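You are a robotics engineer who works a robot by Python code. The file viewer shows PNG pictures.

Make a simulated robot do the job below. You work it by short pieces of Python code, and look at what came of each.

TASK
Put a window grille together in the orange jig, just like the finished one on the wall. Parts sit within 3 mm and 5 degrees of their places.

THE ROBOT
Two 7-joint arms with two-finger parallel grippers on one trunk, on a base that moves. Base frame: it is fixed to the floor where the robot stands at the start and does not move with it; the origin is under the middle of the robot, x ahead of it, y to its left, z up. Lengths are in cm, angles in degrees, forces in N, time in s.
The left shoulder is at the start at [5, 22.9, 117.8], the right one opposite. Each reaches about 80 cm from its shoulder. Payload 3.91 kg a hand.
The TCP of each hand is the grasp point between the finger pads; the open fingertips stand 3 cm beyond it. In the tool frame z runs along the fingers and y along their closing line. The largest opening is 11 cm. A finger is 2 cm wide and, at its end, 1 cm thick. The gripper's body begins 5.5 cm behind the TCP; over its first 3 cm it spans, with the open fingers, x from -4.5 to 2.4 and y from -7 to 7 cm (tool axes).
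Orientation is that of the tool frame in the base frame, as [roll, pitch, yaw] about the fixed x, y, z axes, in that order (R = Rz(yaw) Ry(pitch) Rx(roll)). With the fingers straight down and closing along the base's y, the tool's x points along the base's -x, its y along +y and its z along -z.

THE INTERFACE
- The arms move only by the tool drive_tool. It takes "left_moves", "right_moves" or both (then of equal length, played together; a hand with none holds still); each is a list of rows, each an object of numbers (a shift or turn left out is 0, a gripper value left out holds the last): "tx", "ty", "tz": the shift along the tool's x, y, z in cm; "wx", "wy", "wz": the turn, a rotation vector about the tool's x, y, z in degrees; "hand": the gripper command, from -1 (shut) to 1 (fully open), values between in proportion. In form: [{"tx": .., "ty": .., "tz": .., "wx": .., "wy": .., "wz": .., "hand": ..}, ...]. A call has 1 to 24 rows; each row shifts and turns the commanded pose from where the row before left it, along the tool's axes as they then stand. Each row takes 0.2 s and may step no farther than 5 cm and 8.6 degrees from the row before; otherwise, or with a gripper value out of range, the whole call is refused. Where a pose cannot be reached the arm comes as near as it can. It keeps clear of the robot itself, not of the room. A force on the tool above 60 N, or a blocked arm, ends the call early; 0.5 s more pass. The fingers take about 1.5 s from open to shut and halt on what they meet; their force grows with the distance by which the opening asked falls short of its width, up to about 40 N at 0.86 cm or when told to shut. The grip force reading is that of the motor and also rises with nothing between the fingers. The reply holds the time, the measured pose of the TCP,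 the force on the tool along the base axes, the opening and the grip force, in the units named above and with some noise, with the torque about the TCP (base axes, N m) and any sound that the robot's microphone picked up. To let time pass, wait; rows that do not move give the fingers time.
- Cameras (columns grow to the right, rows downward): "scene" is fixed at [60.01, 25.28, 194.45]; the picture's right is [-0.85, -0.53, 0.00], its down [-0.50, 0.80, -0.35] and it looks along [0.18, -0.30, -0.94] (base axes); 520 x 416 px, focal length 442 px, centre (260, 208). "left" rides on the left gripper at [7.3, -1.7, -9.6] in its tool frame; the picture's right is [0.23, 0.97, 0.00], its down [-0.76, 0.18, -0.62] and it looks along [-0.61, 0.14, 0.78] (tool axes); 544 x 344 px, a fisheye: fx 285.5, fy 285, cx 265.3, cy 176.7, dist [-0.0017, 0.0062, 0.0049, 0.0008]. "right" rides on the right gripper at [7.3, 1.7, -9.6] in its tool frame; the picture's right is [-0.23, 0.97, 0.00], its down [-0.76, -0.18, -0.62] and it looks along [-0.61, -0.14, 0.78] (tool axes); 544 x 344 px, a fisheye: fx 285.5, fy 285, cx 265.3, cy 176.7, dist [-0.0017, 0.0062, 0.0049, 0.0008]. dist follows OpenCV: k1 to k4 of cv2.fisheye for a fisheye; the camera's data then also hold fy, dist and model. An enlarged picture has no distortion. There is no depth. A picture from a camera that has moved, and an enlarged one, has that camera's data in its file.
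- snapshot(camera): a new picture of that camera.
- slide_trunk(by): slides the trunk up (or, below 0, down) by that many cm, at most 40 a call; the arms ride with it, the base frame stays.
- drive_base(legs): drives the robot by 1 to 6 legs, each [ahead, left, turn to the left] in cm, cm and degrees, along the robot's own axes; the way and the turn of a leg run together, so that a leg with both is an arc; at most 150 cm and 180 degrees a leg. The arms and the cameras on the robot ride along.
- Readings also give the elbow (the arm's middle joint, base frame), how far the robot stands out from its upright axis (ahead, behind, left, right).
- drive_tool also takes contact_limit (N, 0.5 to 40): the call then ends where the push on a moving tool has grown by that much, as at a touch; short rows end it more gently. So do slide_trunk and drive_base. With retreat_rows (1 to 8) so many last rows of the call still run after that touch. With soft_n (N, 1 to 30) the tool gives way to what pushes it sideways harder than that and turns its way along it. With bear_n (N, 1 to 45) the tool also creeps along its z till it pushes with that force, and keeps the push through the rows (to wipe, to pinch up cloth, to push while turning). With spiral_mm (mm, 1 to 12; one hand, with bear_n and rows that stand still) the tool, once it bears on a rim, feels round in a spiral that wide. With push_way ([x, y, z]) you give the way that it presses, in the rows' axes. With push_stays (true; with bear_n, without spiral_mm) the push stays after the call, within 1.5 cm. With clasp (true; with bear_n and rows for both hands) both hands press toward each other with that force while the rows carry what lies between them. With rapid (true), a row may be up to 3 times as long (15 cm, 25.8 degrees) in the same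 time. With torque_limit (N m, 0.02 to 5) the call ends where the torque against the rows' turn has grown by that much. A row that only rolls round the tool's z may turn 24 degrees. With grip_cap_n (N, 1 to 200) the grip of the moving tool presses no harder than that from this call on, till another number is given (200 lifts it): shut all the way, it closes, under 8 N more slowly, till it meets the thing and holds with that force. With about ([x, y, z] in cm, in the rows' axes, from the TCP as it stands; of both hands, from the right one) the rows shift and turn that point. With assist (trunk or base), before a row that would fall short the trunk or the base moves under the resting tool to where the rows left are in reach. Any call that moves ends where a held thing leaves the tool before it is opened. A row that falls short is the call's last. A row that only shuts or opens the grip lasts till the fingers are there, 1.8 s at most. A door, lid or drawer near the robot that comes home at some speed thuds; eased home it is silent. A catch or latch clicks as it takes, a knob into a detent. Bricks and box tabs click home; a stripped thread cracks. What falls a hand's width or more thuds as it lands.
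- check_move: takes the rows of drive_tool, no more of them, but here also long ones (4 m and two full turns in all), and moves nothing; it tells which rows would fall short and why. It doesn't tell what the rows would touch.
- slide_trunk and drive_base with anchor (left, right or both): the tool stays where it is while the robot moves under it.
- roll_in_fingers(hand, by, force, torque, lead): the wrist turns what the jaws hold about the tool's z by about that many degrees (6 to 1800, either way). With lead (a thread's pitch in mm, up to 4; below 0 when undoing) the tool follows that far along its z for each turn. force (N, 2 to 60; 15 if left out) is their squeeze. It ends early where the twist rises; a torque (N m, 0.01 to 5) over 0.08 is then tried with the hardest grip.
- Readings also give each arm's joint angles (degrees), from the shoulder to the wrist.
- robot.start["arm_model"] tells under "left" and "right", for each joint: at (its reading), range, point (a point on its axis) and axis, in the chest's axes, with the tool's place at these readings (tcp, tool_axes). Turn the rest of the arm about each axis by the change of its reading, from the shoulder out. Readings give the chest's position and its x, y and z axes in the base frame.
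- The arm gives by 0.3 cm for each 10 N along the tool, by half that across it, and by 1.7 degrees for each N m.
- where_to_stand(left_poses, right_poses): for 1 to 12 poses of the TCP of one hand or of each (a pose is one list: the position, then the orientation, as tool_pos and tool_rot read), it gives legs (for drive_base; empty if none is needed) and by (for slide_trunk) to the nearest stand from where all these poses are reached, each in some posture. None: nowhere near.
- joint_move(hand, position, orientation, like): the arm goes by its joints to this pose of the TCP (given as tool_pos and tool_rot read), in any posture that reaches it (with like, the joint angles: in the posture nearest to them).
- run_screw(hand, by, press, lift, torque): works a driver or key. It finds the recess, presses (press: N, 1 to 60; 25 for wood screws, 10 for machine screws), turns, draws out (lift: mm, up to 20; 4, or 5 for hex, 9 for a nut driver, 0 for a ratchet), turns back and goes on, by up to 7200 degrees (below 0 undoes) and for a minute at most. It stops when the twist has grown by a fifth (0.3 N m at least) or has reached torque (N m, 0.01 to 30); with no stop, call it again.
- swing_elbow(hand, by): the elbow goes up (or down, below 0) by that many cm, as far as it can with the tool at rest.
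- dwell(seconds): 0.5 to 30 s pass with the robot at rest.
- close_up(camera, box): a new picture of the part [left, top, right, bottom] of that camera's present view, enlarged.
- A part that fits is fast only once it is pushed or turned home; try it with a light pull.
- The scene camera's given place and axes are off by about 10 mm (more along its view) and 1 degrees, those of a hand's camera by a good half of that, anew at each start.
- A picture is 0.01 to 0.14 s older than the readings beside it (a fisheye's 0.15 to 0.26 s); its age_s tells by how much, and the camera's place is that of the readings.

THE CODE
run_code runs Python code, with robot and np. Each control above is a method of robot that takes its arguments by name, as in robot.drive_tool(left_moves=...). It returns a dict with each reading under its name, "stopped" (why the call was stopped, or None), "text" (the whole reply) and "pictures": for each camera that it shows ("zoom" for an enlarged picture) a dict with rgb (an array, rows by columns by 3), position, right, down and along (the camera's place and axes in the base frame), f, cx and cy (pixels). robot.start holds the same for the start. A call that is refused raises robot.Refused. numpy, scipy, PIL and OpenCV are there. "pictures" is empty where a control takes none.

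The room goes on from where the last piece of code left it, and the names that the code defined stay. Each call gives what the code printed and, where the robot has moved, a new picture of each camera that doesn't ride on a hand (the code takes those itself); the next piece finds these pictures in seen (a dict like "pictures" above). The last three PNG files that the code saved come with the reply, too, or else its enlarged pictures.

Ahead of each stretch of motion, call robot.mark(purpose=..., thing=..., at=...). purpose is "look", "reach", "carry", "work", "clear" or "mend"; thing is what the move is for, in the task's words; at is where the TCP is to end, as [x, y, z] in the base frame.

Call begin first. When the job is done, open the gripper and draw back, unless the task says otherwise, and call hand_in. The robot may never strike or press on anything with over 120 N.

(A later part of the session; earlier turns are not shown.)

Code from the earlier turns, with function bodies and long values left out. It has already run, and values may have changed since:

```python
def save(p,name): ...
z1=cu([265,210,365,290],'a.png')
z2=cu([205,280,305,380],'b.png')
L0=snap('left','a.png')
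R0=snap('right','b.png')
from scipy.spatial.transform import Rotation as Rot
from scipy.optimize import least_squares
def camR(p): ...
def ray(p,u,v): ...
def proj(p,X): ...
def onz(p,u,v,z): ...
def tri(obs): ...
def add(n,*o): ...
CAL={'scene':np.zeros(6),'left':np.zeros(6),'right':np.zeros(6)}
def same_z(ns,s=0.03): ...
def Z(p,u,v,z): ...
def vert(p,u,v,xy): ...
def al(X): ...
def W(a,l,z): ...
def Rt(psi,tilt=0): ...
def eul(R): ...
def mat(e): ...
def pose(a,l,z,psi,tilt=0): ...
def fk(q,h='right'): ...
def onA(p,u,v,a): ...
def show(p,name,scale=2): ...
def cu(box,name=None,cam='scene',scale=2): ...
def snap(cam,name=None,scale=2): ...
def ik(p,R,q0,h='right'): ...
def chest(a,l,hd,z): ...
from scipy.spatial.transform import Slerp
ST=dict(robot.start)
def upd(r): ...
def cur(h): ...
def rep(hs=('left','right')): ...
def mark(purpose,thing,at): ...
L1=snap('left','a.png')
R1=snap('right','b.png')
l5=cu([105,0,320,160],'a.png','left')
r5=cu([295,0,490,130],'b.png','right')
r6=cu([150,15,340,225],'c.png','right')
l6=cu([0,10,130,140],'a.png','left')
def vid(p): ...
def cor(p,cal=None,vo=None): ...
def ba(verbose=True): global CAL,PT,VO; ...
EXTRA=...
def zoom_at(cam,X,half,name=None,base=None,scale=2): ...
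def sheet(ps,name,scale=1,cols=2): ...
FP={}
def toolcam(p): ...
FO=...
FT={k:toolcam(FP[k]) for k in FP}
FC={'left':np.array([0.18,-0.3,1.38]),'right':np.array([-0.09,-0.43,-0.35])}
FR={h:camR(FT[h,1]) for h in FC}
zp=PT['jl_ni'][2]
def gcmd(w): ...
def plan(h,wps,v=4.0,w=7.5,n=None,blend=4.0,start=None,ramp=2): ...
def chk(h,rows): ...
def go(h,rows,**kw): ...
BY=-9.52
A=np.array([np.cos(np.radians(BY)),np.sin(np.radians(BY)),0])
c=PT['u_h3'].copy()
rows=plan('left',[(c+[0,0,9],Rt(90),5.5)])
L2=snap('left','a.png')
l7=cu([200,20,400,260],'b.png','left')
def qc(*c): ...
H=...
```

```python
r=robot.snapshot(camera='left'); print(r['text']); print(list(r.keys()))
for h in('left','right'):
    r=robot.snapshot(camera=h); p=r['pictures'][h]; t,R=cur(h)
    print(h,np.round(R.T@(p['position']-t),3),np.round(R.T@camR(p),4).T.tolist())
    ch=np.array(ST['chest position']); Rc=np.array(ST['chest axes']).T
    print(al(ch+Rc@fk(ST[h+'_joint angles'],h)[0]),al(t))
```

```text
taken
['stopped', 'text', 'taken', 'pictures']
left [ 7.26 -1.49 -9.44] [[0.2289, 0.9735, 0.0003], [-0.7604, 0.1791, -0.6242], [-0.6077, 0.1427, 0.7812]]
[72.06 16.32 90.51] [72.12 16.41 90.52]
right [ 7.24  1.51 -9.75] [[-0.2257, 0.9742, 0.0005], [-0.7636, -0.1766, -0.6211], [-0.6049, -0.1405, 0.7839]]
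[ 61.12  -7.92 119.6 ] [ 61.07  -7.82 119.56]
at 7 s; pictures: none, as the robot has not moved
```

```python
TC={'left':[(np.array([7.40,-1.61,-9.54]),mat([-180,0,-179.9]).T@camR(L0)),(np.array([7.27,-1.49,-9.53]),mat([-180,0,-179.9]).T@camR(L1))],'right':[(np.array([7.38,1.52,-9.73]),mat([-180,0.1,180]).T@camR(R0)),(np.array([7.25,1.49,-9.75]),mat([-180,0.1,180]).T@camR(R1))]}
def logtc():
    for h in TC:
        p=snap(h); t,R=cur(h); TC[h].append((R.T@(p['position']-t),R.T@camR(p)))
logtc()
def tcm(h): return np.mean([x[0] for x in TC[h]],0),Rot.from_matrix(np.array([x[1] for x in TC[h]])).mean().as_matrix()
def toolcam(p):
    q={k:v for k,v in p.items()}; t,R=tcm(p['cam']); q['position']=t; q['right'],q['down'],q['along']=R.T; return q
def fingerfit():
    for h in('left','right'):
        FT={s:toolcam(FP[h,s]) for s in(-1,1)}
        def f(x):
            cal={h:np.r_[x[:3],CAL[h][3:]]}
            return np.concatenate([(proj(cor(FT[s],cal),[[x[3],5.5*s,3],[-x[3],5.5*s,3]])-FO[h,s]).ravel() for s in(-1,1)])
        s=least_squares(f,[0,0,0,1]); FC[h]=s.x[:3]; print(h,s.x,np.abs(s.fun).max().round(1),'true cam',FT[1]['position']+camR(FT[1])@s.x[:3],'BA',cor(FT[1])['position'])
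def campose(p,vo=True):
    """TCP pose implied by a hand picture's camera data (with its fitted view offset)"""
    c=cor(p) if vo else cor(p,None,{}); t=cor(toolcam(p)); R=camR(c)@camR(t).T; return c['position']-R@t['position'],R
fingerfit(); ba(False); fingerfit(); ba(('u_','b_','jl','k_'))
print(al(campose(l7)[0]),eul(campose(l7)[1]))
```

```text
left [-0.02 -0.25  1.29  0.96] 1.8 true cam [ 6.72 -1.41 -8.34] BA [ 6.79 -1.34 -8.33]
right [ 0.05 -0.5  -0.27  0.97] 2.9 true cam [ 7.82  1.68 -9.64] BA [ 7.9   1.6  -9.72]
scene [-0.59  0.94 -1.56  0.27 -0.37 -0.45] [0.13 0.16 0.12 0.08 0.07 0.1 ]
left [-0.02 -0.27  1.26 -0.07 -0.21 -0.74] [0.05 0.07 0.08 0.07 0.09 0.11]
right [ 0.03 -0.5  -0.32  0.09  0.02  0.03] [0.05 0.07 0.08 0.08 0.08 0.1 ]
view left [ 29.42  17.45 125.68] [-0.04  0.02 -0.    0.02  0.07 -0.18]
view left [ 52.02  25.23 135.63] [ 0.08 -0.01  0.01 -0.02 -0.02  0.04]
view left [73.61  9.15 99.96] [-0.04 -0.04 -0.02 -0.   -0.05  0.06]
view right [ 31.1  -15.34 119.26] [0.01 0.03 0.   0.03 0.01 0.  ]
view right [ 53.65  -7.53 129.29] [-0.02 -0.06 -0.04 -0.03 -0.   -0.  ]
left [-0.03 -0.26  1.29  0.96] 1.8 true cam [ 6.72 -1.43 -8.34] BA [ 6.75 -1.42 -8.35]
right [ 0.04 -0.5  -0.27  0.97] 2.8 true cam [ 7.83  1.68 -9.64] BA [ 7.86  1.67 -9.69]
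scene [-0.58  0.93 -1.56  0.27 -0.38 -0.45] [0.13 0.16 0.12 0.08 0.07 0.1 ]
left [-0.03 -0.28  1.25 -0.07 -0.2  -0.74] [0.05 0.07 0.08 0.07 0.09 0.11]
right [ 0.03 -0.5  -0.32  0.09  0.02  0.03] [0.05 0.07 0.08 0.08 0.08 0.1 ]
view left [ 29.42  17.45 125.68] [-0.03  0.02 -0.    0.02  0.07 -0.19]
view left [ 52.02  25.23 135.63] [ 0.09 -0.01  0.01 -0.02 -0.02  0.04]
view left [73.61  9.15 99.96] [-0.04 -0.04 -0.02 -0.   -0.05  0.06]
view right [ 31.1  -15.34 119.26] [0.01 0.03 0.01 0.03 0.01 0.  ]
view right [ 53.65  -7.53 129.29] [-0.02 -0.06 -0.04 -0.03 -0.   -0.  ]
b_nr [54.9  -0.9  81.16] [0.06 0.06 0.11] [0.2, 0.2, 0.2, 0.7, 0.7, 0.2]
b_fr [61.05 -0.9  81.22] [0.06 0.06 0.11] [1.4, 0.7, 0.5, 0.6, 0.6, 1.0, 1.2]
b_nl [54.79 33.49 81.18] [0.07 0.06 0.11] [0.5, 0.5, 0.1]
b_fl [60.97 33.55 81.19] [0.07 0.06 0.11] [0.2, 0.9, 0.6]
k_nr [ 49.55 -11.46  84.76] [0.07 0.07 0.11] [0.6, 0.2, 0.3]
k_nl [49.53 -5.9  84.75] [0.06 0.06 0.11] [0.3, 0.2, 0.3]
k_nl0 [49.48 -5.9  79.91] [0.07 0.07 0.11] [0.4, 0.1, 0.3]
u_nl [70.37 31.31 81.52] [0.07 0.07 0.11] [0.5, 0.1, 0.6, 0.1, 0.3, 0.3]
u_nr [70.52  1.35 81.48] [0.07 0.06 0.11] [1.0, 1.0, 0.6, 0.8, 1.6, 0.9, 0.6]
u_fr [73.45  1.4  81.51] [0.07 0.07 0.11] [1.3, 0.1, 0.1, 0.3, 0.3, 0.5, 1.2]
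u_h5 [71.93 25.36 81.52] [0.06 0.06 0.11] [0.4, 0.0, 0.2, 0.3, 0.3]
u_h1 [71.96  7.36 81.52] [0.06 0.06 0.11] [0.3, 0.3, 0.5, 0.1, 0.3, 0.4]
u_h2 [71.98 11.87 81.51] [0.06 0.06 0.11] [0.4, 0.1, 0.2, 0.2, 0.1]
jl_ni [55.33 27.15 82.68] [0.06 0.06 0.11] [0.6, 0.3, 0.7, 0.4, 0.4]
jl_no [55.32 32.45 82.68] [0.06 0.06 0.11] [0.4, 0.3, 0.6, 0.1]
jl_fi [60.46 27.17 82.67] [0.06 0.06 0.11] [0.5, 0.3, 0.6, 0.2, 0.7]
u_fl [73.35 31.37 81.5 ] [0.07 0.07 0.11] [0.2, 0.1, 0.2]
u_h3 [71.95 16.37 81.51] [0.06 0.06 0.11] [0.0, 0.4, 0.1, 0.2]
u_h4 [71.94 20.87 81.52] [0.06 0.06 0.11] [0.2, 0.2, 0.1, 0.1]
[72.12 16.43 90.46] [179.99   0.05 -99.47]
at 7 s; pictures: none, as the robot has not moved
```

```python
st=(W(72.11,16.40,90.48),cur('left')[1])
g=W(71.95,16.37,83.45)
mark('reach','bottom rail',g)
go('left',plan('left',[(g,Rt(90))],v=2.2,start=st)+[{'hand':-1}]); rep(['left'])
L3=snap('left','a.png'); l8=cu([200,0,400,240],'b.png','left')
```

```text
["left joints allow a turn about the tool's z of: [130.0, -220.0]"]
t 9.2 stopped None
left [71.96 16.4  83.57] psi 89.92 zaxis(a,l deg) [0.1 0.1] F [-0.15  0.28 -0.2 ] M [-0.13 -0.03 -0.03] open 2.99 39.8 elbow [ 52.  35. 116.] q [  68.    1. -106.   52.  -99.   64.  -43.]
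at 9 s; pictures: scene, a.png, b.png
```

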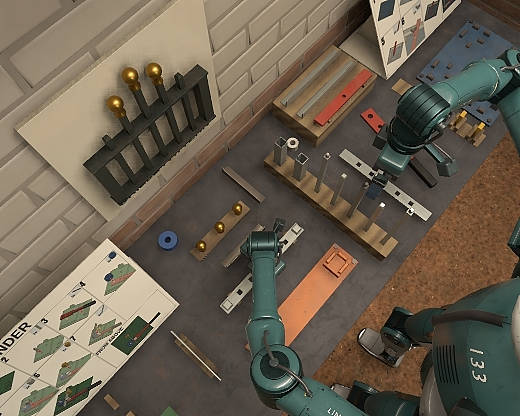

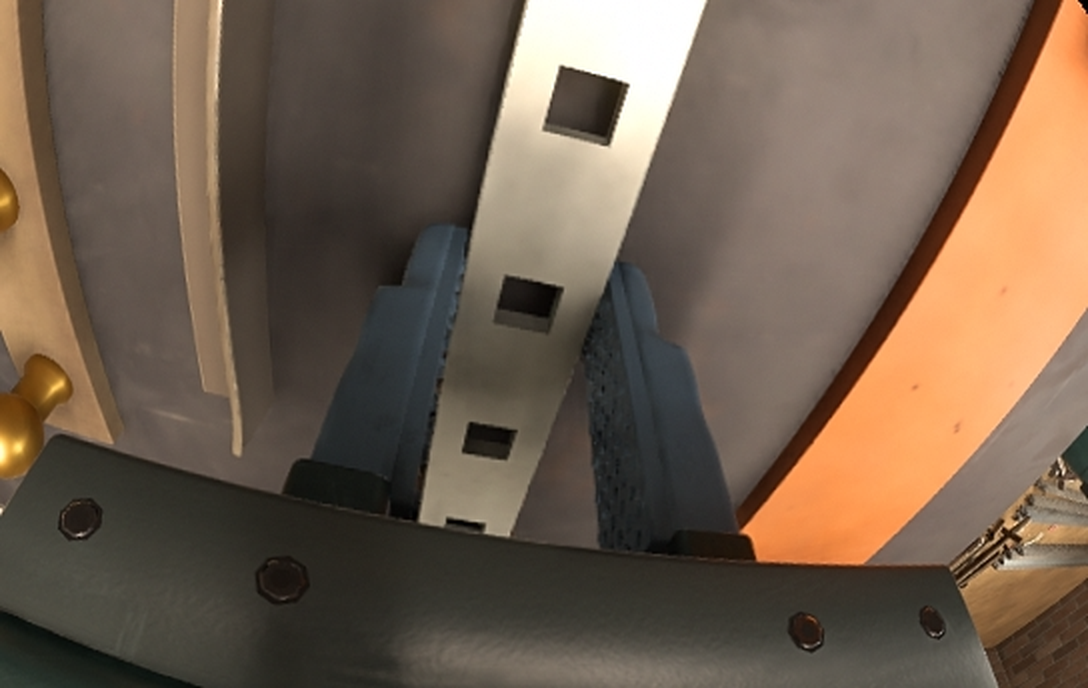

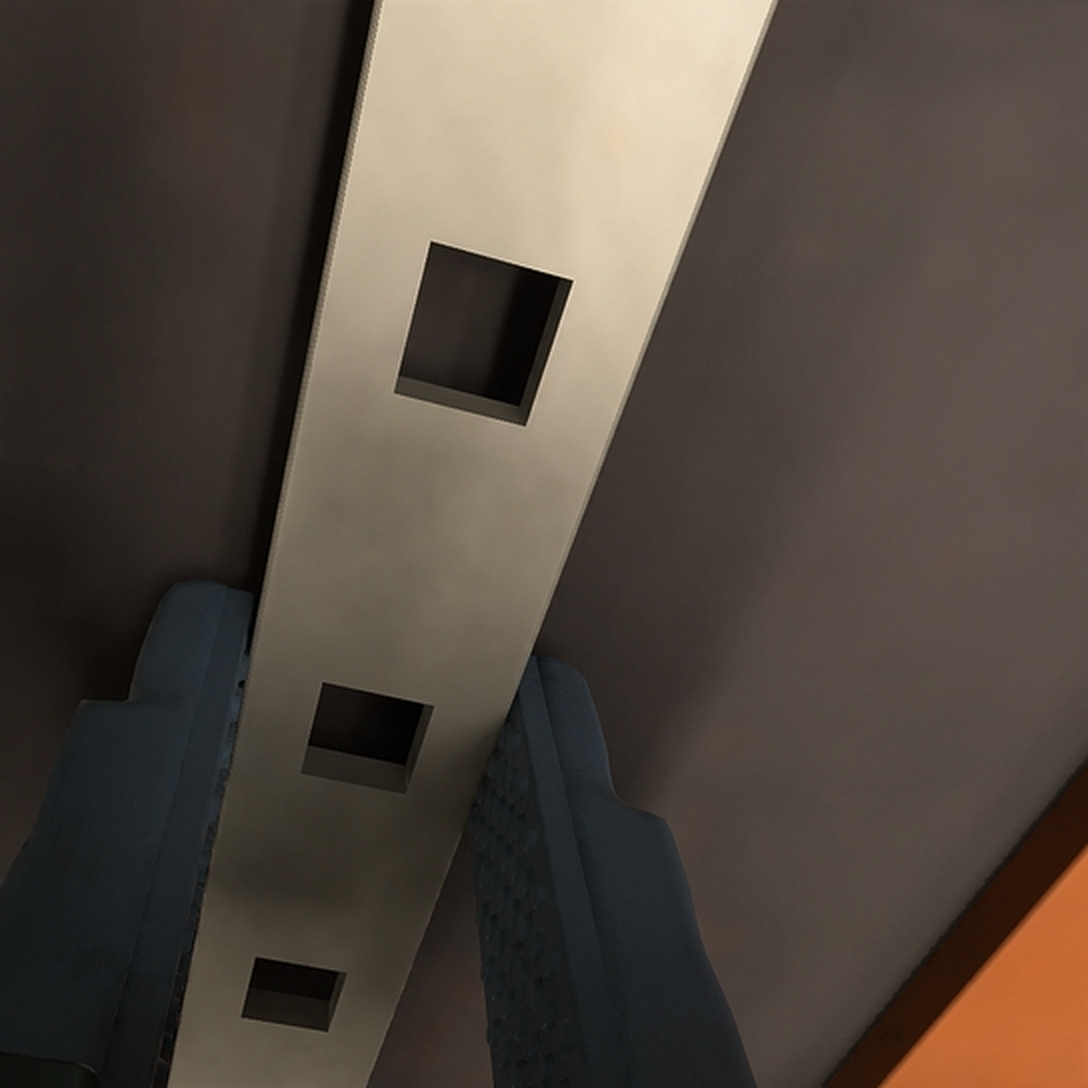

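```python
def Tz(p,u,v,z): return onz(cor(toolcam(p)),u/2,v/2,z)
hs=[qc((430,241),(574,280),(526,426),(394,392)),qc((323,682),(434,705),(405,793),(301,773)),qc((256,957),(347,971),(328,1031),(241,1017))]
for zz in(1.9,2.0): print([Tz(l8,*q,zz) for q in hs])
zp=PT['jl_ni'][2]
# top faces of the six lugs (centres) from the scene pictures
lugs={'Rfar':(z1,689,493),'Rend':(z1,811,478),'Rnear':(z1,819,598),'Lfar':(z2,590,466),'Lend':(z2,590,577),'Lnear':(z2,697,565)}
for n,(p,u,v) in lugs.items(): add('lug'+n,(p,u,v))
add('lugRfar',(r5,169,512),(r6,1008,116),(l5,168,61),(l6,1011,246));add('lugRend',(r5,113,455),(l6,947,146));add('lugRnear',(r5,180,387),(l6,1017,105))
add('lugLfar',(l5,870,408),(r5,853,461));add('lugLend',(l5,946,380));add('lugLnear',(l5,914,293),(r5,913,328))
ba(('lug',))
JC=np.mean([PT['lug'+n] for n in lugs],0); print(al(JC), al(np.mean([PT[n] for n in('b_nr','b_fr','b_nl','b_fl')],0)))
d=(PT['lugLfar']+PT['lugLnear']+PT['lugLend'])-(PT['lugRfar']+PT['lugRnear']+PT['lugRend']); JY=-np.degrees(np.arctan2(*al(d)[:2])); print('jig yaw',JY)
```

```text
[array([4.51, 0.01, 1.9 ]), array([0.03, 0.02, 1.9 ]), array([-4.44,  0.02,  1.9 ])]
[array([4.49, 0.03, 2.  ]), array([-0.04,  0.03,  2.  ]), array([-4.55,  0.03,  2.  ])]
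scene [-0.57  0.96 -1.58  0.28 -0.38 -0.46] [0.13 0.16 0.12 0.08 0.07 0.09]
left [-0.04 -0.28  1.25 -0.08 -0.19 -0.75] [0.05 0.07 0.08 0.07 0.09 0.11]
right [ 0.04 -0.5  -0.32  0.08  0.02  0.03] [0.05 0.07 0.08 0.08 0.08 0.1 ]
view left [ 29.42  17.45 125.68] [-0.03  0.02 -0.    0.02  0.06 -0.18]
view left [ 52.02  25.23 135.63] [ 0.07 -0.01  0.01 -0.02 -0.01  0.04]
view left [73.61  9.15 99.96] [-0.04 -0.04 -0.02 -0.   -0.05  0.06]
view right [ 31.1  -15.34 119.26] [0.01 0.03 0.01 0.03 0.01 0.  ]
view right [ 53.65  -7.53 129.29] [-0.01 -0.06 -0.04 -0.03 -0.01 -0.  ]
lugRfar [60.01  3.1  83.61] [0.06 0.06 0.11] [0.2, 0.3, 0.6, 1.6, 0.1]
lugRend [57.99  0.73 83.5 ] [0.06 0.06 0.12] [0.3, 0.4, 0.3]
lugRnear [55.92  3.05 83.61] [0.06 0.06 0.13] [0.9, 0.4, 1.0]
lugLfar [59.97 29.54 83.6 ] [0.06 0.06 0.12] [0.6, 0.3, 0.6]
lugLend [57.9  31.85 83.86] [0.07 0.06 0.3 ] [0.3, 0.4]
lugLnear [55.82 29.5  83.59] [0.06 0.06 0.12] [0.1, 0.1, 0.2]
[57.93 16.3  83.63] [57.93 16.31 81.19]
jig yaw 0.14972160961294226
at 9 s; pictures: none, as the robot has not moved
```

```python
JA,JL=57.93,16.30
mark('carry','bottom rail',W(JA,JL,85.25))
st=(W(71.955,16.38,83.48),Rt(89.97))
go('left',plan('left',[(W(71.95,16.38,89),Rt(90)),(W(JA,JL,89.5),Rt(90+JY)),(W(JA,JL,86.85),Rt(90+JY))],v=2.5,blend=3,start=st)); rep(['left']); logtc()
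S=snap('scene')
za=zoom_at('scene',W(JA,2.5,84),30,'a.png'); zb=zoom_at('scene',W(JA,30,84),30,'b.png'); l9=cu([200,0,400,240],'c.png','left')
```

```text
["left joints allow a turn about the tool's z of: [160.0, -220.0]"]
t 11.9 stopped None
left [57.96 16.14 86.9 ] psi 89.92 zaxis(a,l deg) [0.  0.1] F [ 0.33  0.46 -3.9 ] M [0. 0. 0.] open 2.99 40.0 elbow [ 51.  43. 118.] q [  72.   16. -111.   97. -112.   67.  -11.]
at 12 s; pictures: scene, a.png, b.png, c.png
```

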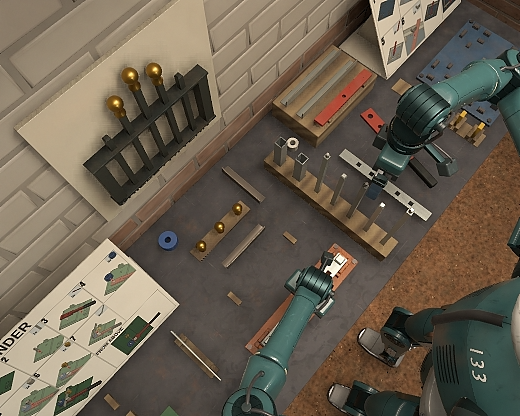

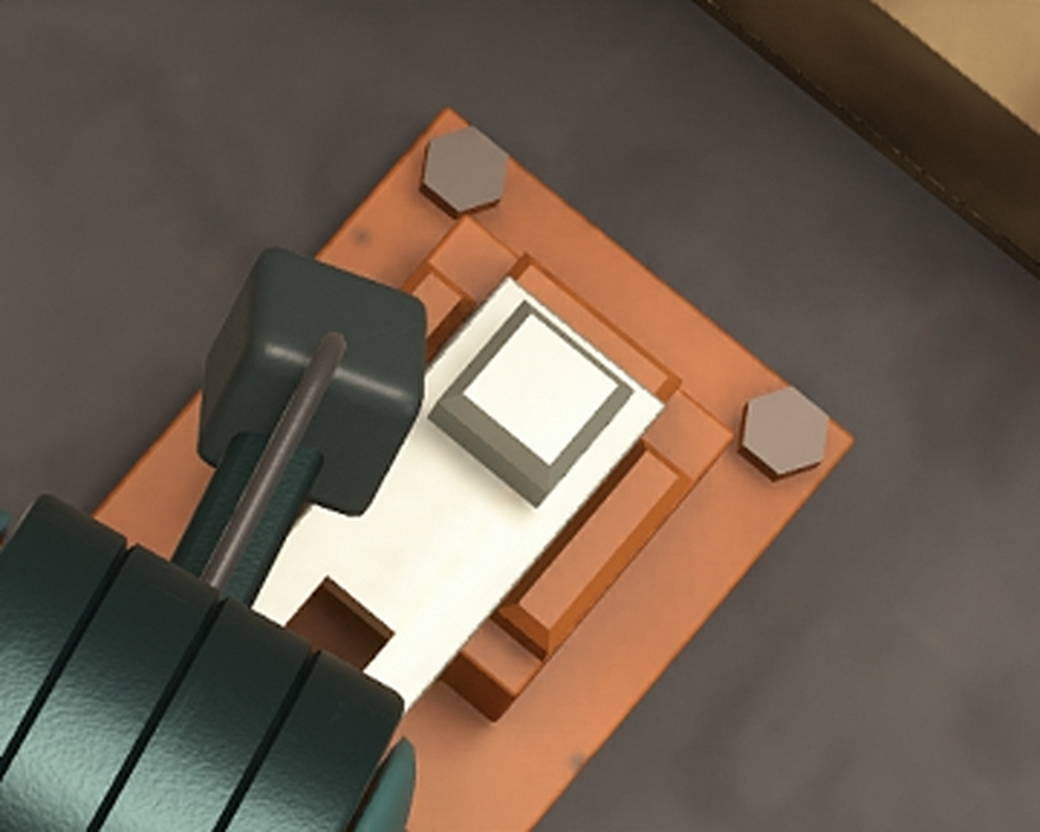

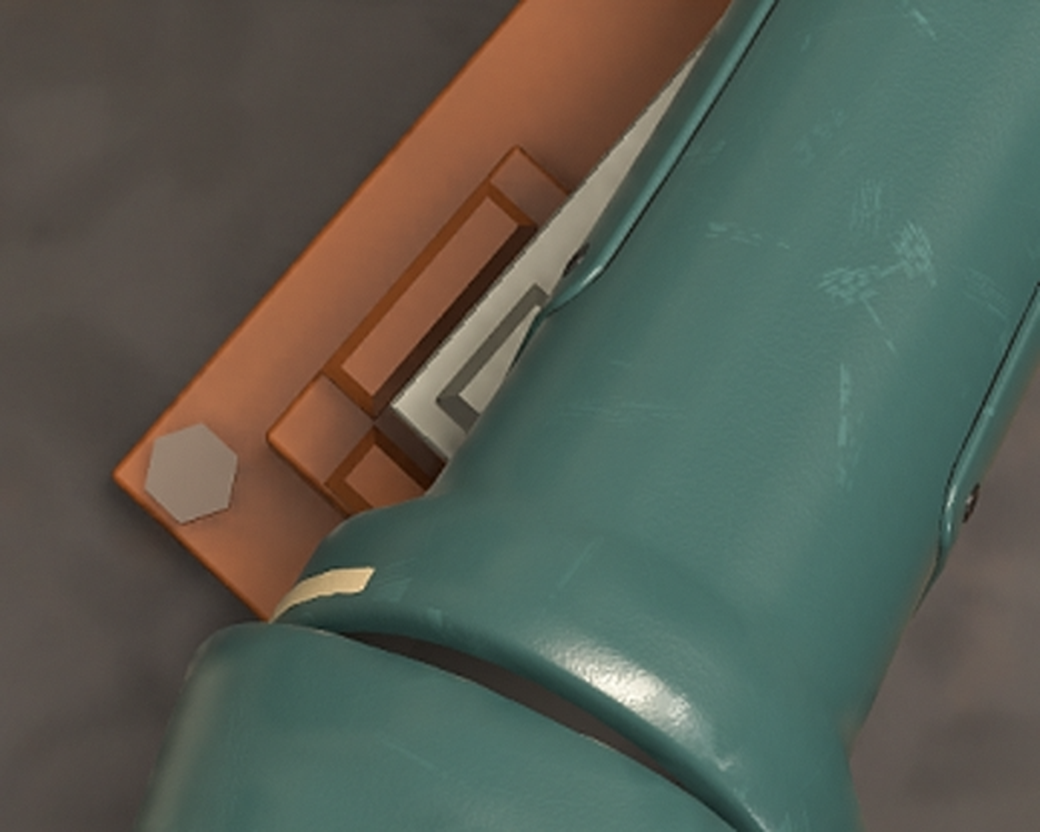

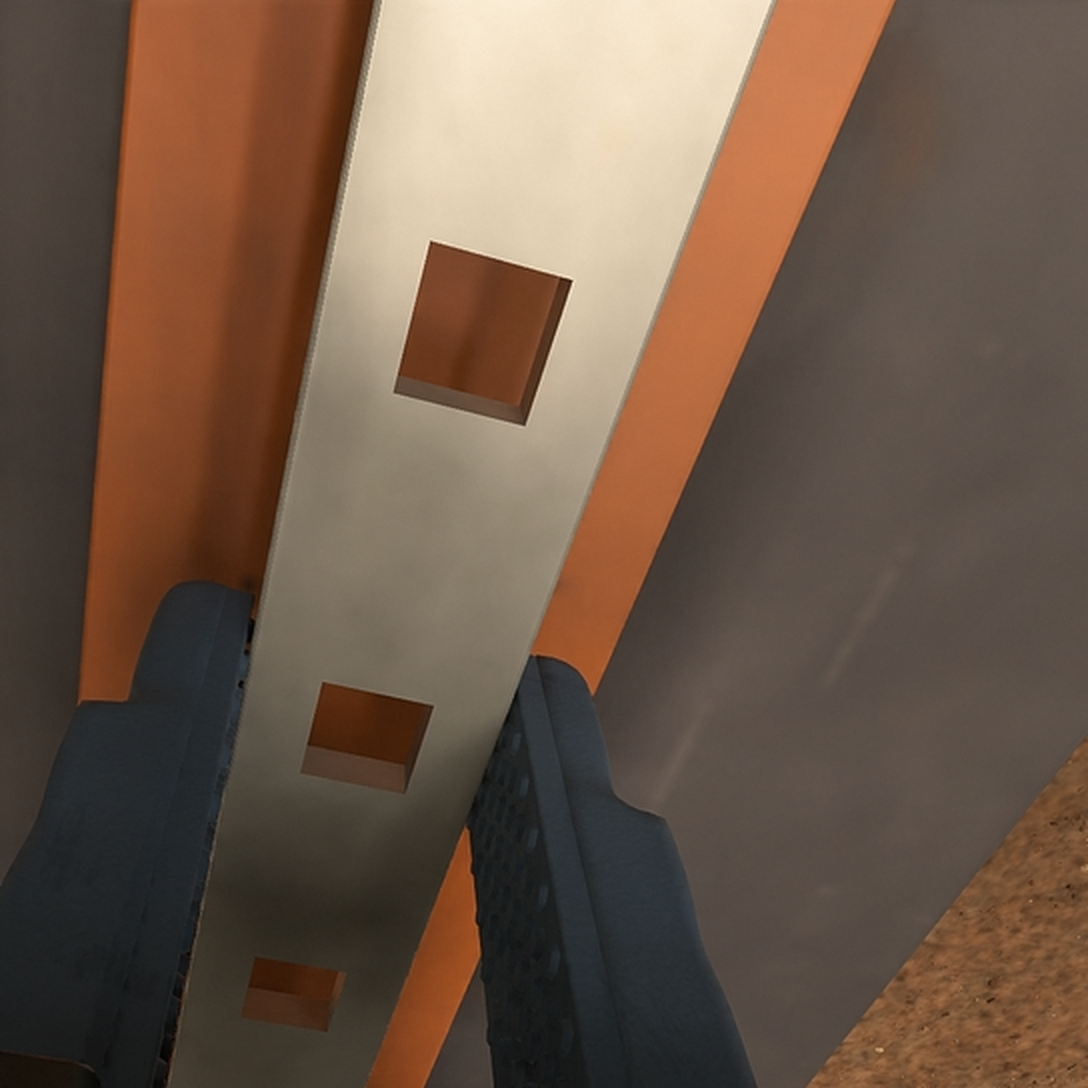

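```python
zz=84.9
a1,a2,a3=al(Z(za,509,277,zz)),al(Z(za,666,405,zz)),al(Z(zb,392,407,zz)); print(a1,a2,a3)
print('want',[JA+1.5+.04,JL-15],[JA-1.5+.04,JL-15],[JA+1.5-.04,JL+15])
print(al(Z(za,466,168,81.2)),al(PT['b_fr']),al(Z(za,785,430,81.2)),al(PT['b_nr']),al(Z(zb,192,472,81.2)),al(PT['b_fl']))
print(al(campose(l9)[0]),eul(campose(l9)[1])[2]+180-BY)
```

```text
[59.34  1.22 84.9 ] [56.41  1.2  84.9 ] [59.3  31.13 84.9 ]
want [59.47, 1.3000000000000007] [56.47, 1.3000000000000007] [59.39, 31.3]
[61.08 -0.87 81.2 ] [61.06 -0.9  81.22] [54.88 -0.88 81.2 ] [54.9  -0.9  81.16] [60.99 33.53 81.2 ] [60.97 33.55 81.19]
[57.91 16.26 86.94] 89.9006556182373
at 12 s; pictures: none, as the robot has not moved
```

```python
def step(h,da=0,dl=0,dz=0,rv=(0,0,0),hand=None,R=None):
    R=cur(h)[1] if R is None else R
    d=R.T@W(da,dl,dz); w=R.T@W(*rv)
    row=dict(zip(('tx','ty','tz','wx','wy','wz'),[round(float(x),4) for x in np.r_[d,w]]))
    if hand is not None: row['hand']=gcmd(hand)
    return row
rows=[step('left',.1,.14,-.4,(0,0,.1))]+[step('left',0,0,-.35)]*2+[step('left',0,0,-.2)]*4
go('left',rows,contact_limit=6); rep(['left'])
za=zoom_at('scene',W(JA,2.5,84),30,'a.png'); zb=zoom_at('scene',W(JA,30,84),30,'b.png'); r7=cu([295,0,490,130],'c.png','right')
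```

```text
["left joints allow a turn about the tool's z of: [160.0, -220.0]", "stopped in row 7 (left hand): the force on the tool changed by as much as was asked; the commanded pose now lies on the row's line, as far along as the tool got"]
t 14.0 stopped stopped in row 7 (left hand): the force on the tool changed by as much as was asked; the commanded pose now lies on the row's line, as far along as the tool got
left [57.96 16.36 85.21] psi 89.92 zaxis(a,l deg) [0.  0.1] F [-0.86  0.26 -3.1 ] M [0.   0.   0.04] open 2.99 39.8 elbow [ 51.  42. 117.] q [  71.   16. -112.   95. -113.   66.  -12.]
at 14 s; pictures: scene, a.png, b.png, c.png
```

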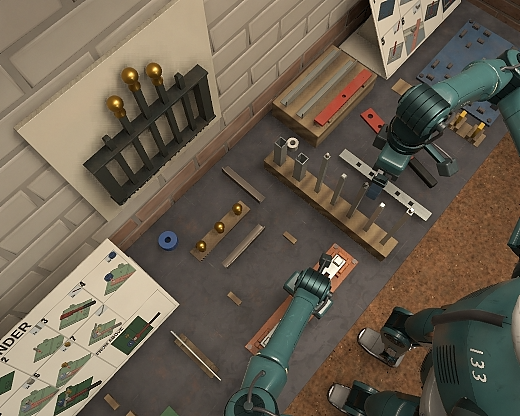

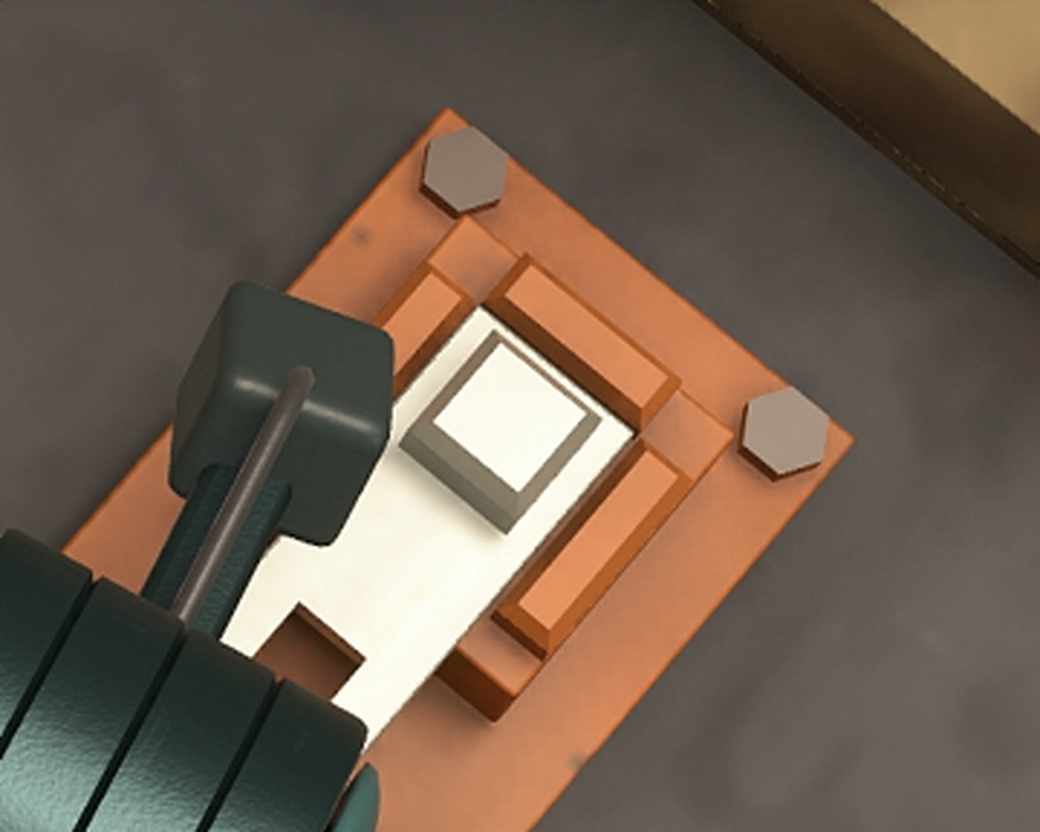

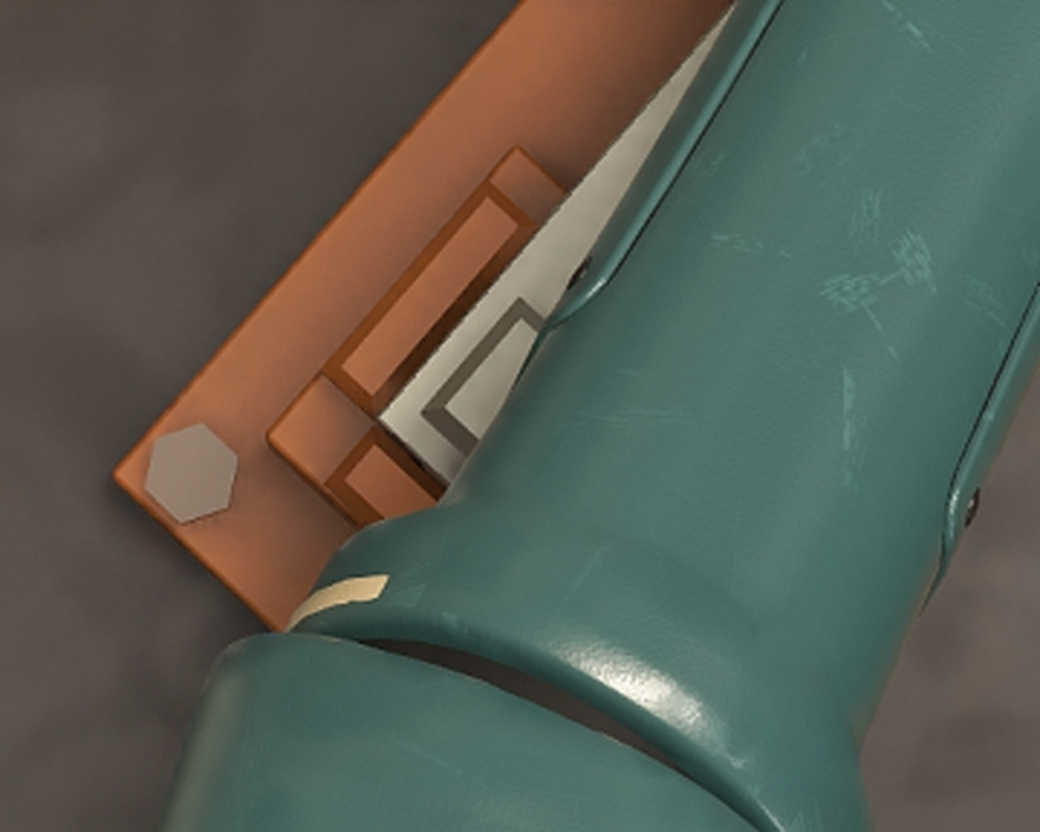

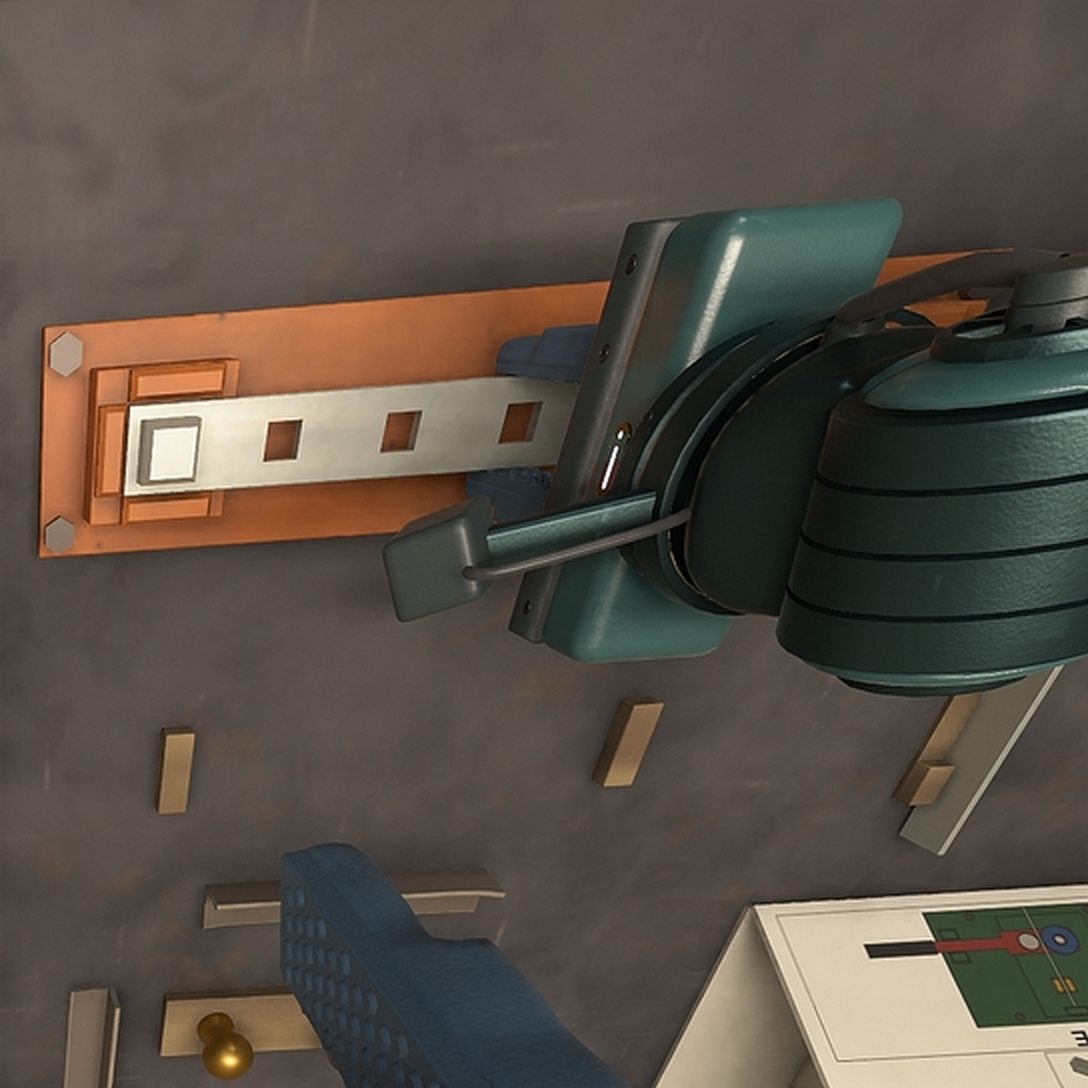

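```python
park=W(58,53,108)
mark('clear','bottom rail',park)
p,R=cur('left')
go('left',[{'hand':gcmd(5.0)}]+plan('left',[(p+[0,0,9],Rt(90)),(park,Rt(90))],v=4.2,blend=4)); rep(['left'])
rows=plan('right',[(W(71,-8.6,116),Rt(-80),4.8),(W(81.1,-8.6,112),Rt(-170),4.8),(W(81.1,-8.6,102),Rt(-180),4.8)],v=4,w=8.4,blend=3,ramp=1)
print(max(np.linalg.norm([r[k] for k in('wx','wy','wz')]) for r in rows)); chk('right',rows)
za=cu([290,230,370,294],'a.png'); zb=cu([235,300,315,364],'b.png'); r8=cu([295,0,490,130],'c.png','right')
```

```text
["left joints allow a turn about the tool's z of: [100.0, -240.0]"]
t 17.8 stopped None
left [ 57.61  52.96 108.01] psi 90.32 zaxis(a,l deg) [ 0.1 -0.3] F [-0.05  0.3  -0.8 ] M [ 0.03  0.02 -0.01] open 5.01 0.0 elbow [ 29.  62. 129.] q [  99.   74. -102.  105.  -88.   86.  -69.]
8.325306400968076
25 every row is in reach
at 18 s; pictures: scene, a.png, b.png, c.png
```

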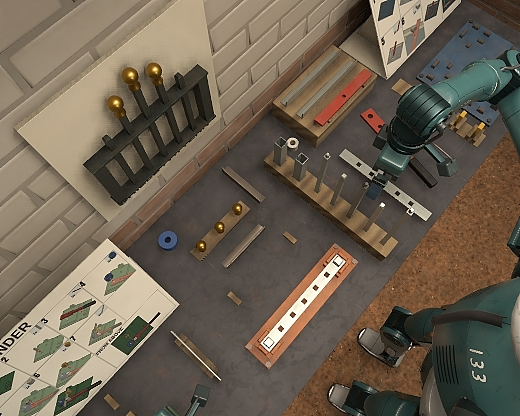

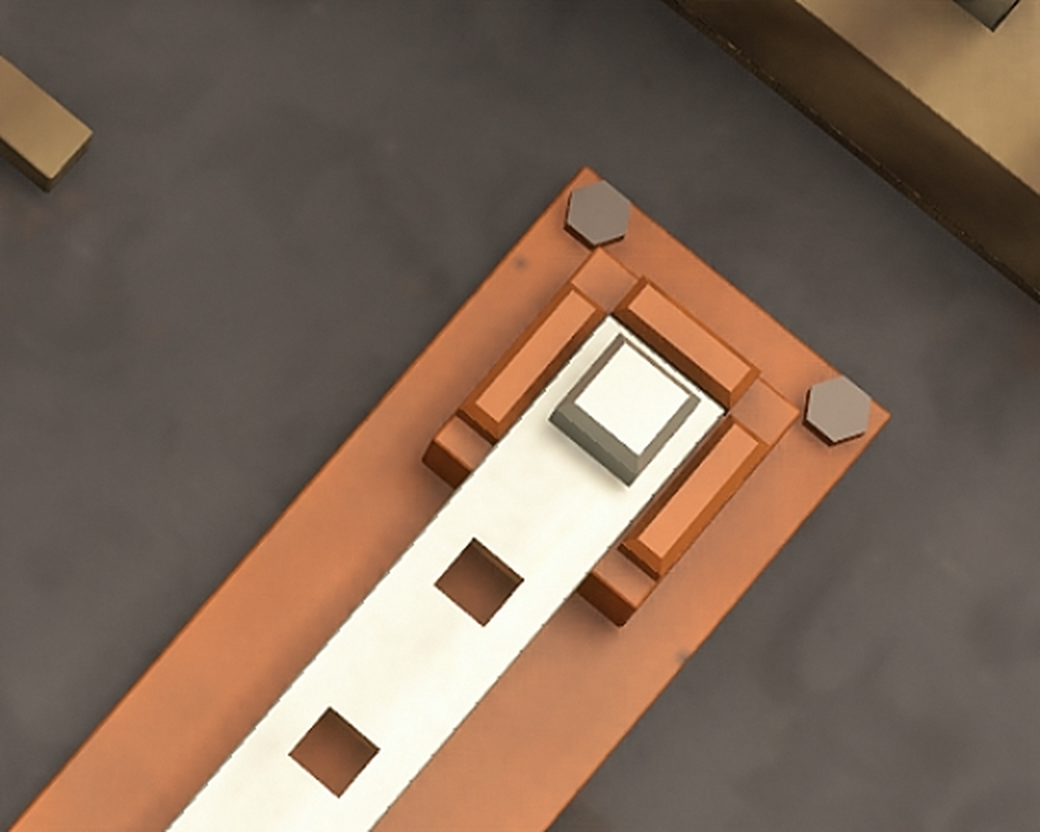

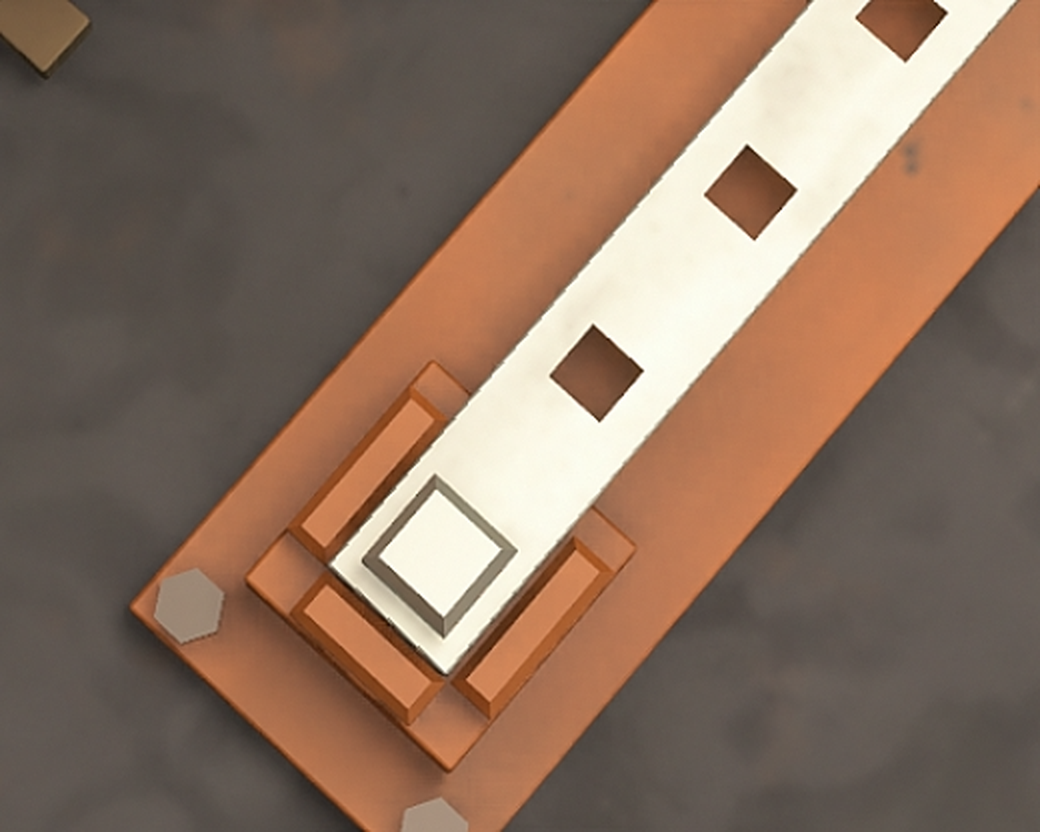

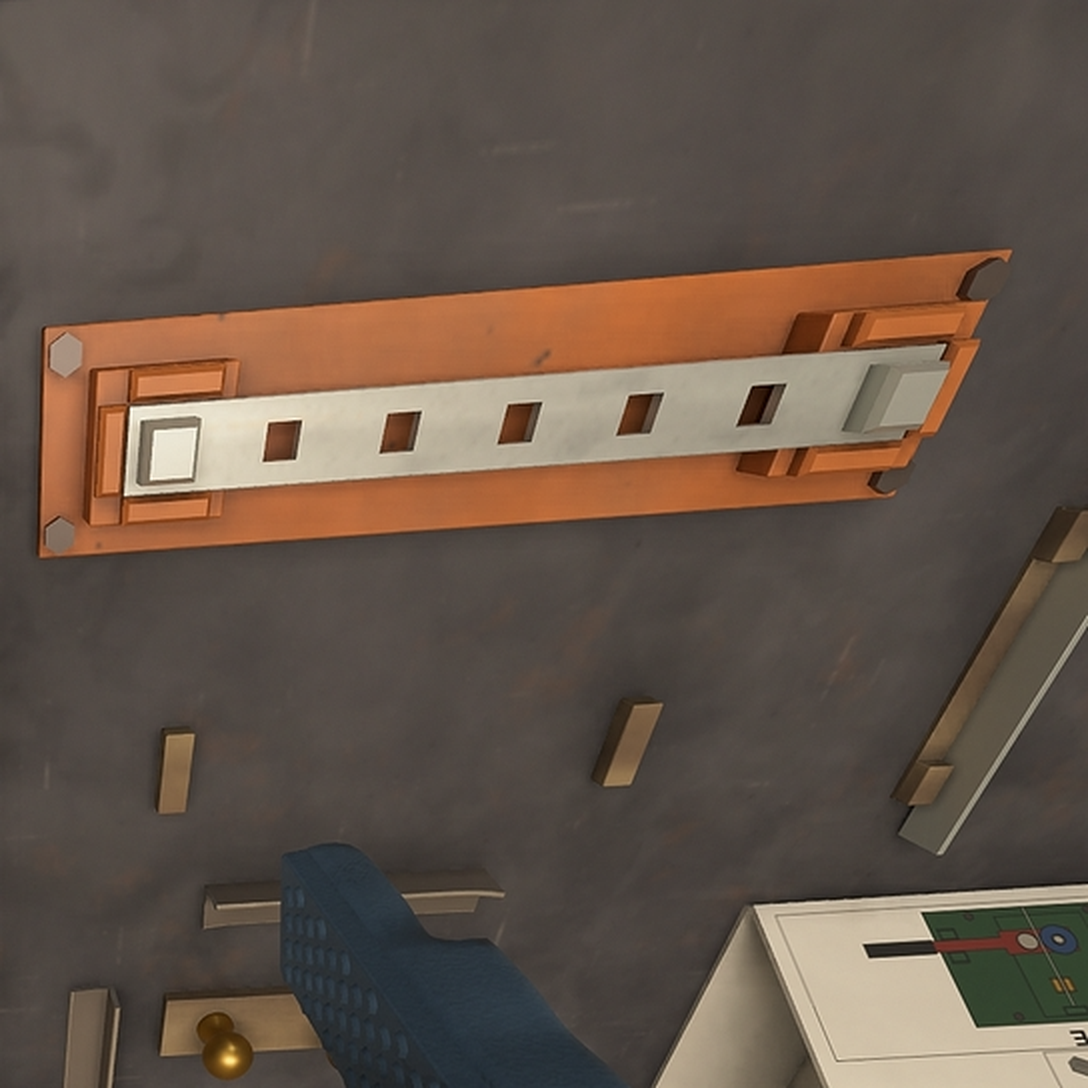

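```python
add('s_h1',(za,479,582),(r8,282,441));add('s_h2',(za,334,752),(r8,400,431));add('s_h4',(zb,750,192),(r8,640,414));add('s_h5',(zb,596,373),(r8,761,405));add('s_h3',(zb,902,15),(r8,520,422))
add('s_R',(za,631,398),(r8,173,453));add('s_L',(zb,440,553),(r8,913,398))
add('b_nr',(r8,65,354));add('b_fr',(r8,60,535));add('ball1',(r8,227,1056));add('jl_ni',(r8,835,312));add('jl_fi',(r8,769,476))
EXTRA+= [same_z(['s_h%d'%i for i in range(1,6)]),same_z(['s_R','s_L'])]
ba(('s_','post'))
mark('reach','post',W(81.1,-8.6,94.2))
rows=plan('right',[(W(71,-8.6,116),Rt(-75),4.8),(W(81.05,-8.6,112),Rt(-160),4.8),(W(81.05,-8.6,102),Rt(-180),4.8)],v=4,w=8.4,blend=3,ramp=1,n=24)
print(max(np.linalg.norm([r[k] for k in('wx','wy','wz')]) for r in rows))
for p,R in plan.poses[-6:]: print(al(p),eul(R)[2]-180-BY)
chk('right',rows)
```

```text
scene [-0.55  0.94 -1.59  0.27 -0.39 -0.44] [0.13 0.16 0.12 0.08 0.07 0.09]
left [-0.04 -0.27  1.24 -0.09 -0.2  -0.74] [0.05 0.07 0.08 0.07 0.09 0.11]
right [ 0.04 -0.51 -0.31  0.07  0.03  0.04] [0.05 0.07 0.08 0.08 0.08 0.09]
view left [ 29.42  17.45 125.68] [-0.03  0.02 -0.    0.02  0.06 -0.18]
view left [ 52.02  25.23 135.63] [ 0.07 -0.01  0.01 -0.02 -0.01  0.04]
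view left [73.61  9.15 99.96] [-0.04 -0.04 -0.03 -0.   -0.05  0.06]
view right [ 31.1  -15.34 119.26] [ 0.01  0.02 -0.01  0.03  0.    0.01]
view right [ 53.65  -7.53 129.29] [-0.02 -0.06 -0.07 -0.02 -0.01  0.01]
view right [ 53.65  -7.53 129.31] [ 0.01  0.    0.04 -0.    0.01 -0.01]
post1 [81.01 -8.58 95.22] [0.07 0.08 0.12] [0.2, 0.2, 0.4]
post2 [88.   -8.57 95.22] [0.08 0.08 0.12] [0.2, 0.3, 0.6]
s_h1 [58.02  7.32 83.29] [0.06 0.06 0.11] [0.2, 0.3]
s_h2 [57.99 11.82 83.28] [0.06 0.06 0.11] [0.2, 0.2]
s_h4 [58.   20.84 83.29] [0.06 0.06 0.11] [0.1, 0.1]
s_h5 [57.99 25.33 83.29] [0.06 0.06 0.11] [0.1, 0.2]
s_h3 [57.98 16.33 83.29] [0.06 0.06 0.11] [0.2, 0.3]
s_R [58.02  2.82 84.67] [0.06 0.06 0.12] [0.2, 0.4]
s_L [57.97 29.84 84.67] [0.06 0.06 0.11] [0.1, 0.1]
8.271506906241449
[ 79.04  -8.6  112.73] -143.5019508683284
[ 79.78  -8.6  112.19] -151.77341026818792
[ 80.36  -8.6  111.51] -160.0448696651651
[ 81.05  -8.6  107.91] -168.1836301405348
[ 81.05  -8.6  103.97] -176.06121004684496
[ 81.05  -8.6  102.  ] -180.0
24 every row is in reach
at 18 s; pictures: scene
```

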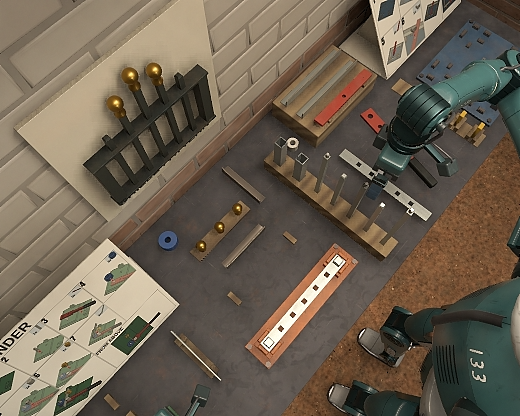

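```python
go('right',rows); rep(['right']); logtc()
R2=snap('right','a.png'); r9=cu([170,0,380,260],'b.png','right'); zc=zoom_at('scene',W(78,-8.6,103),50,'c.png')
```

```text
["right joints allow a turn about the tool's z of: [130.0, -210.0]"]
t 23.0 stopped None
right [ 80.99  -8.73 101.88] psi -179.88 zaxis(a,l deg) [-0.3  0.1] F [ 0.12 -0.69 -0.8 ] M [-0.02 -0.    0.  ] open 4.76 0.1 elbow [ 58. -28. 123.] q [ 80.  40. -86.  76. -97.  86.  44.]
at 23 s; pictures: scene, a.png, b.png, c.png
```

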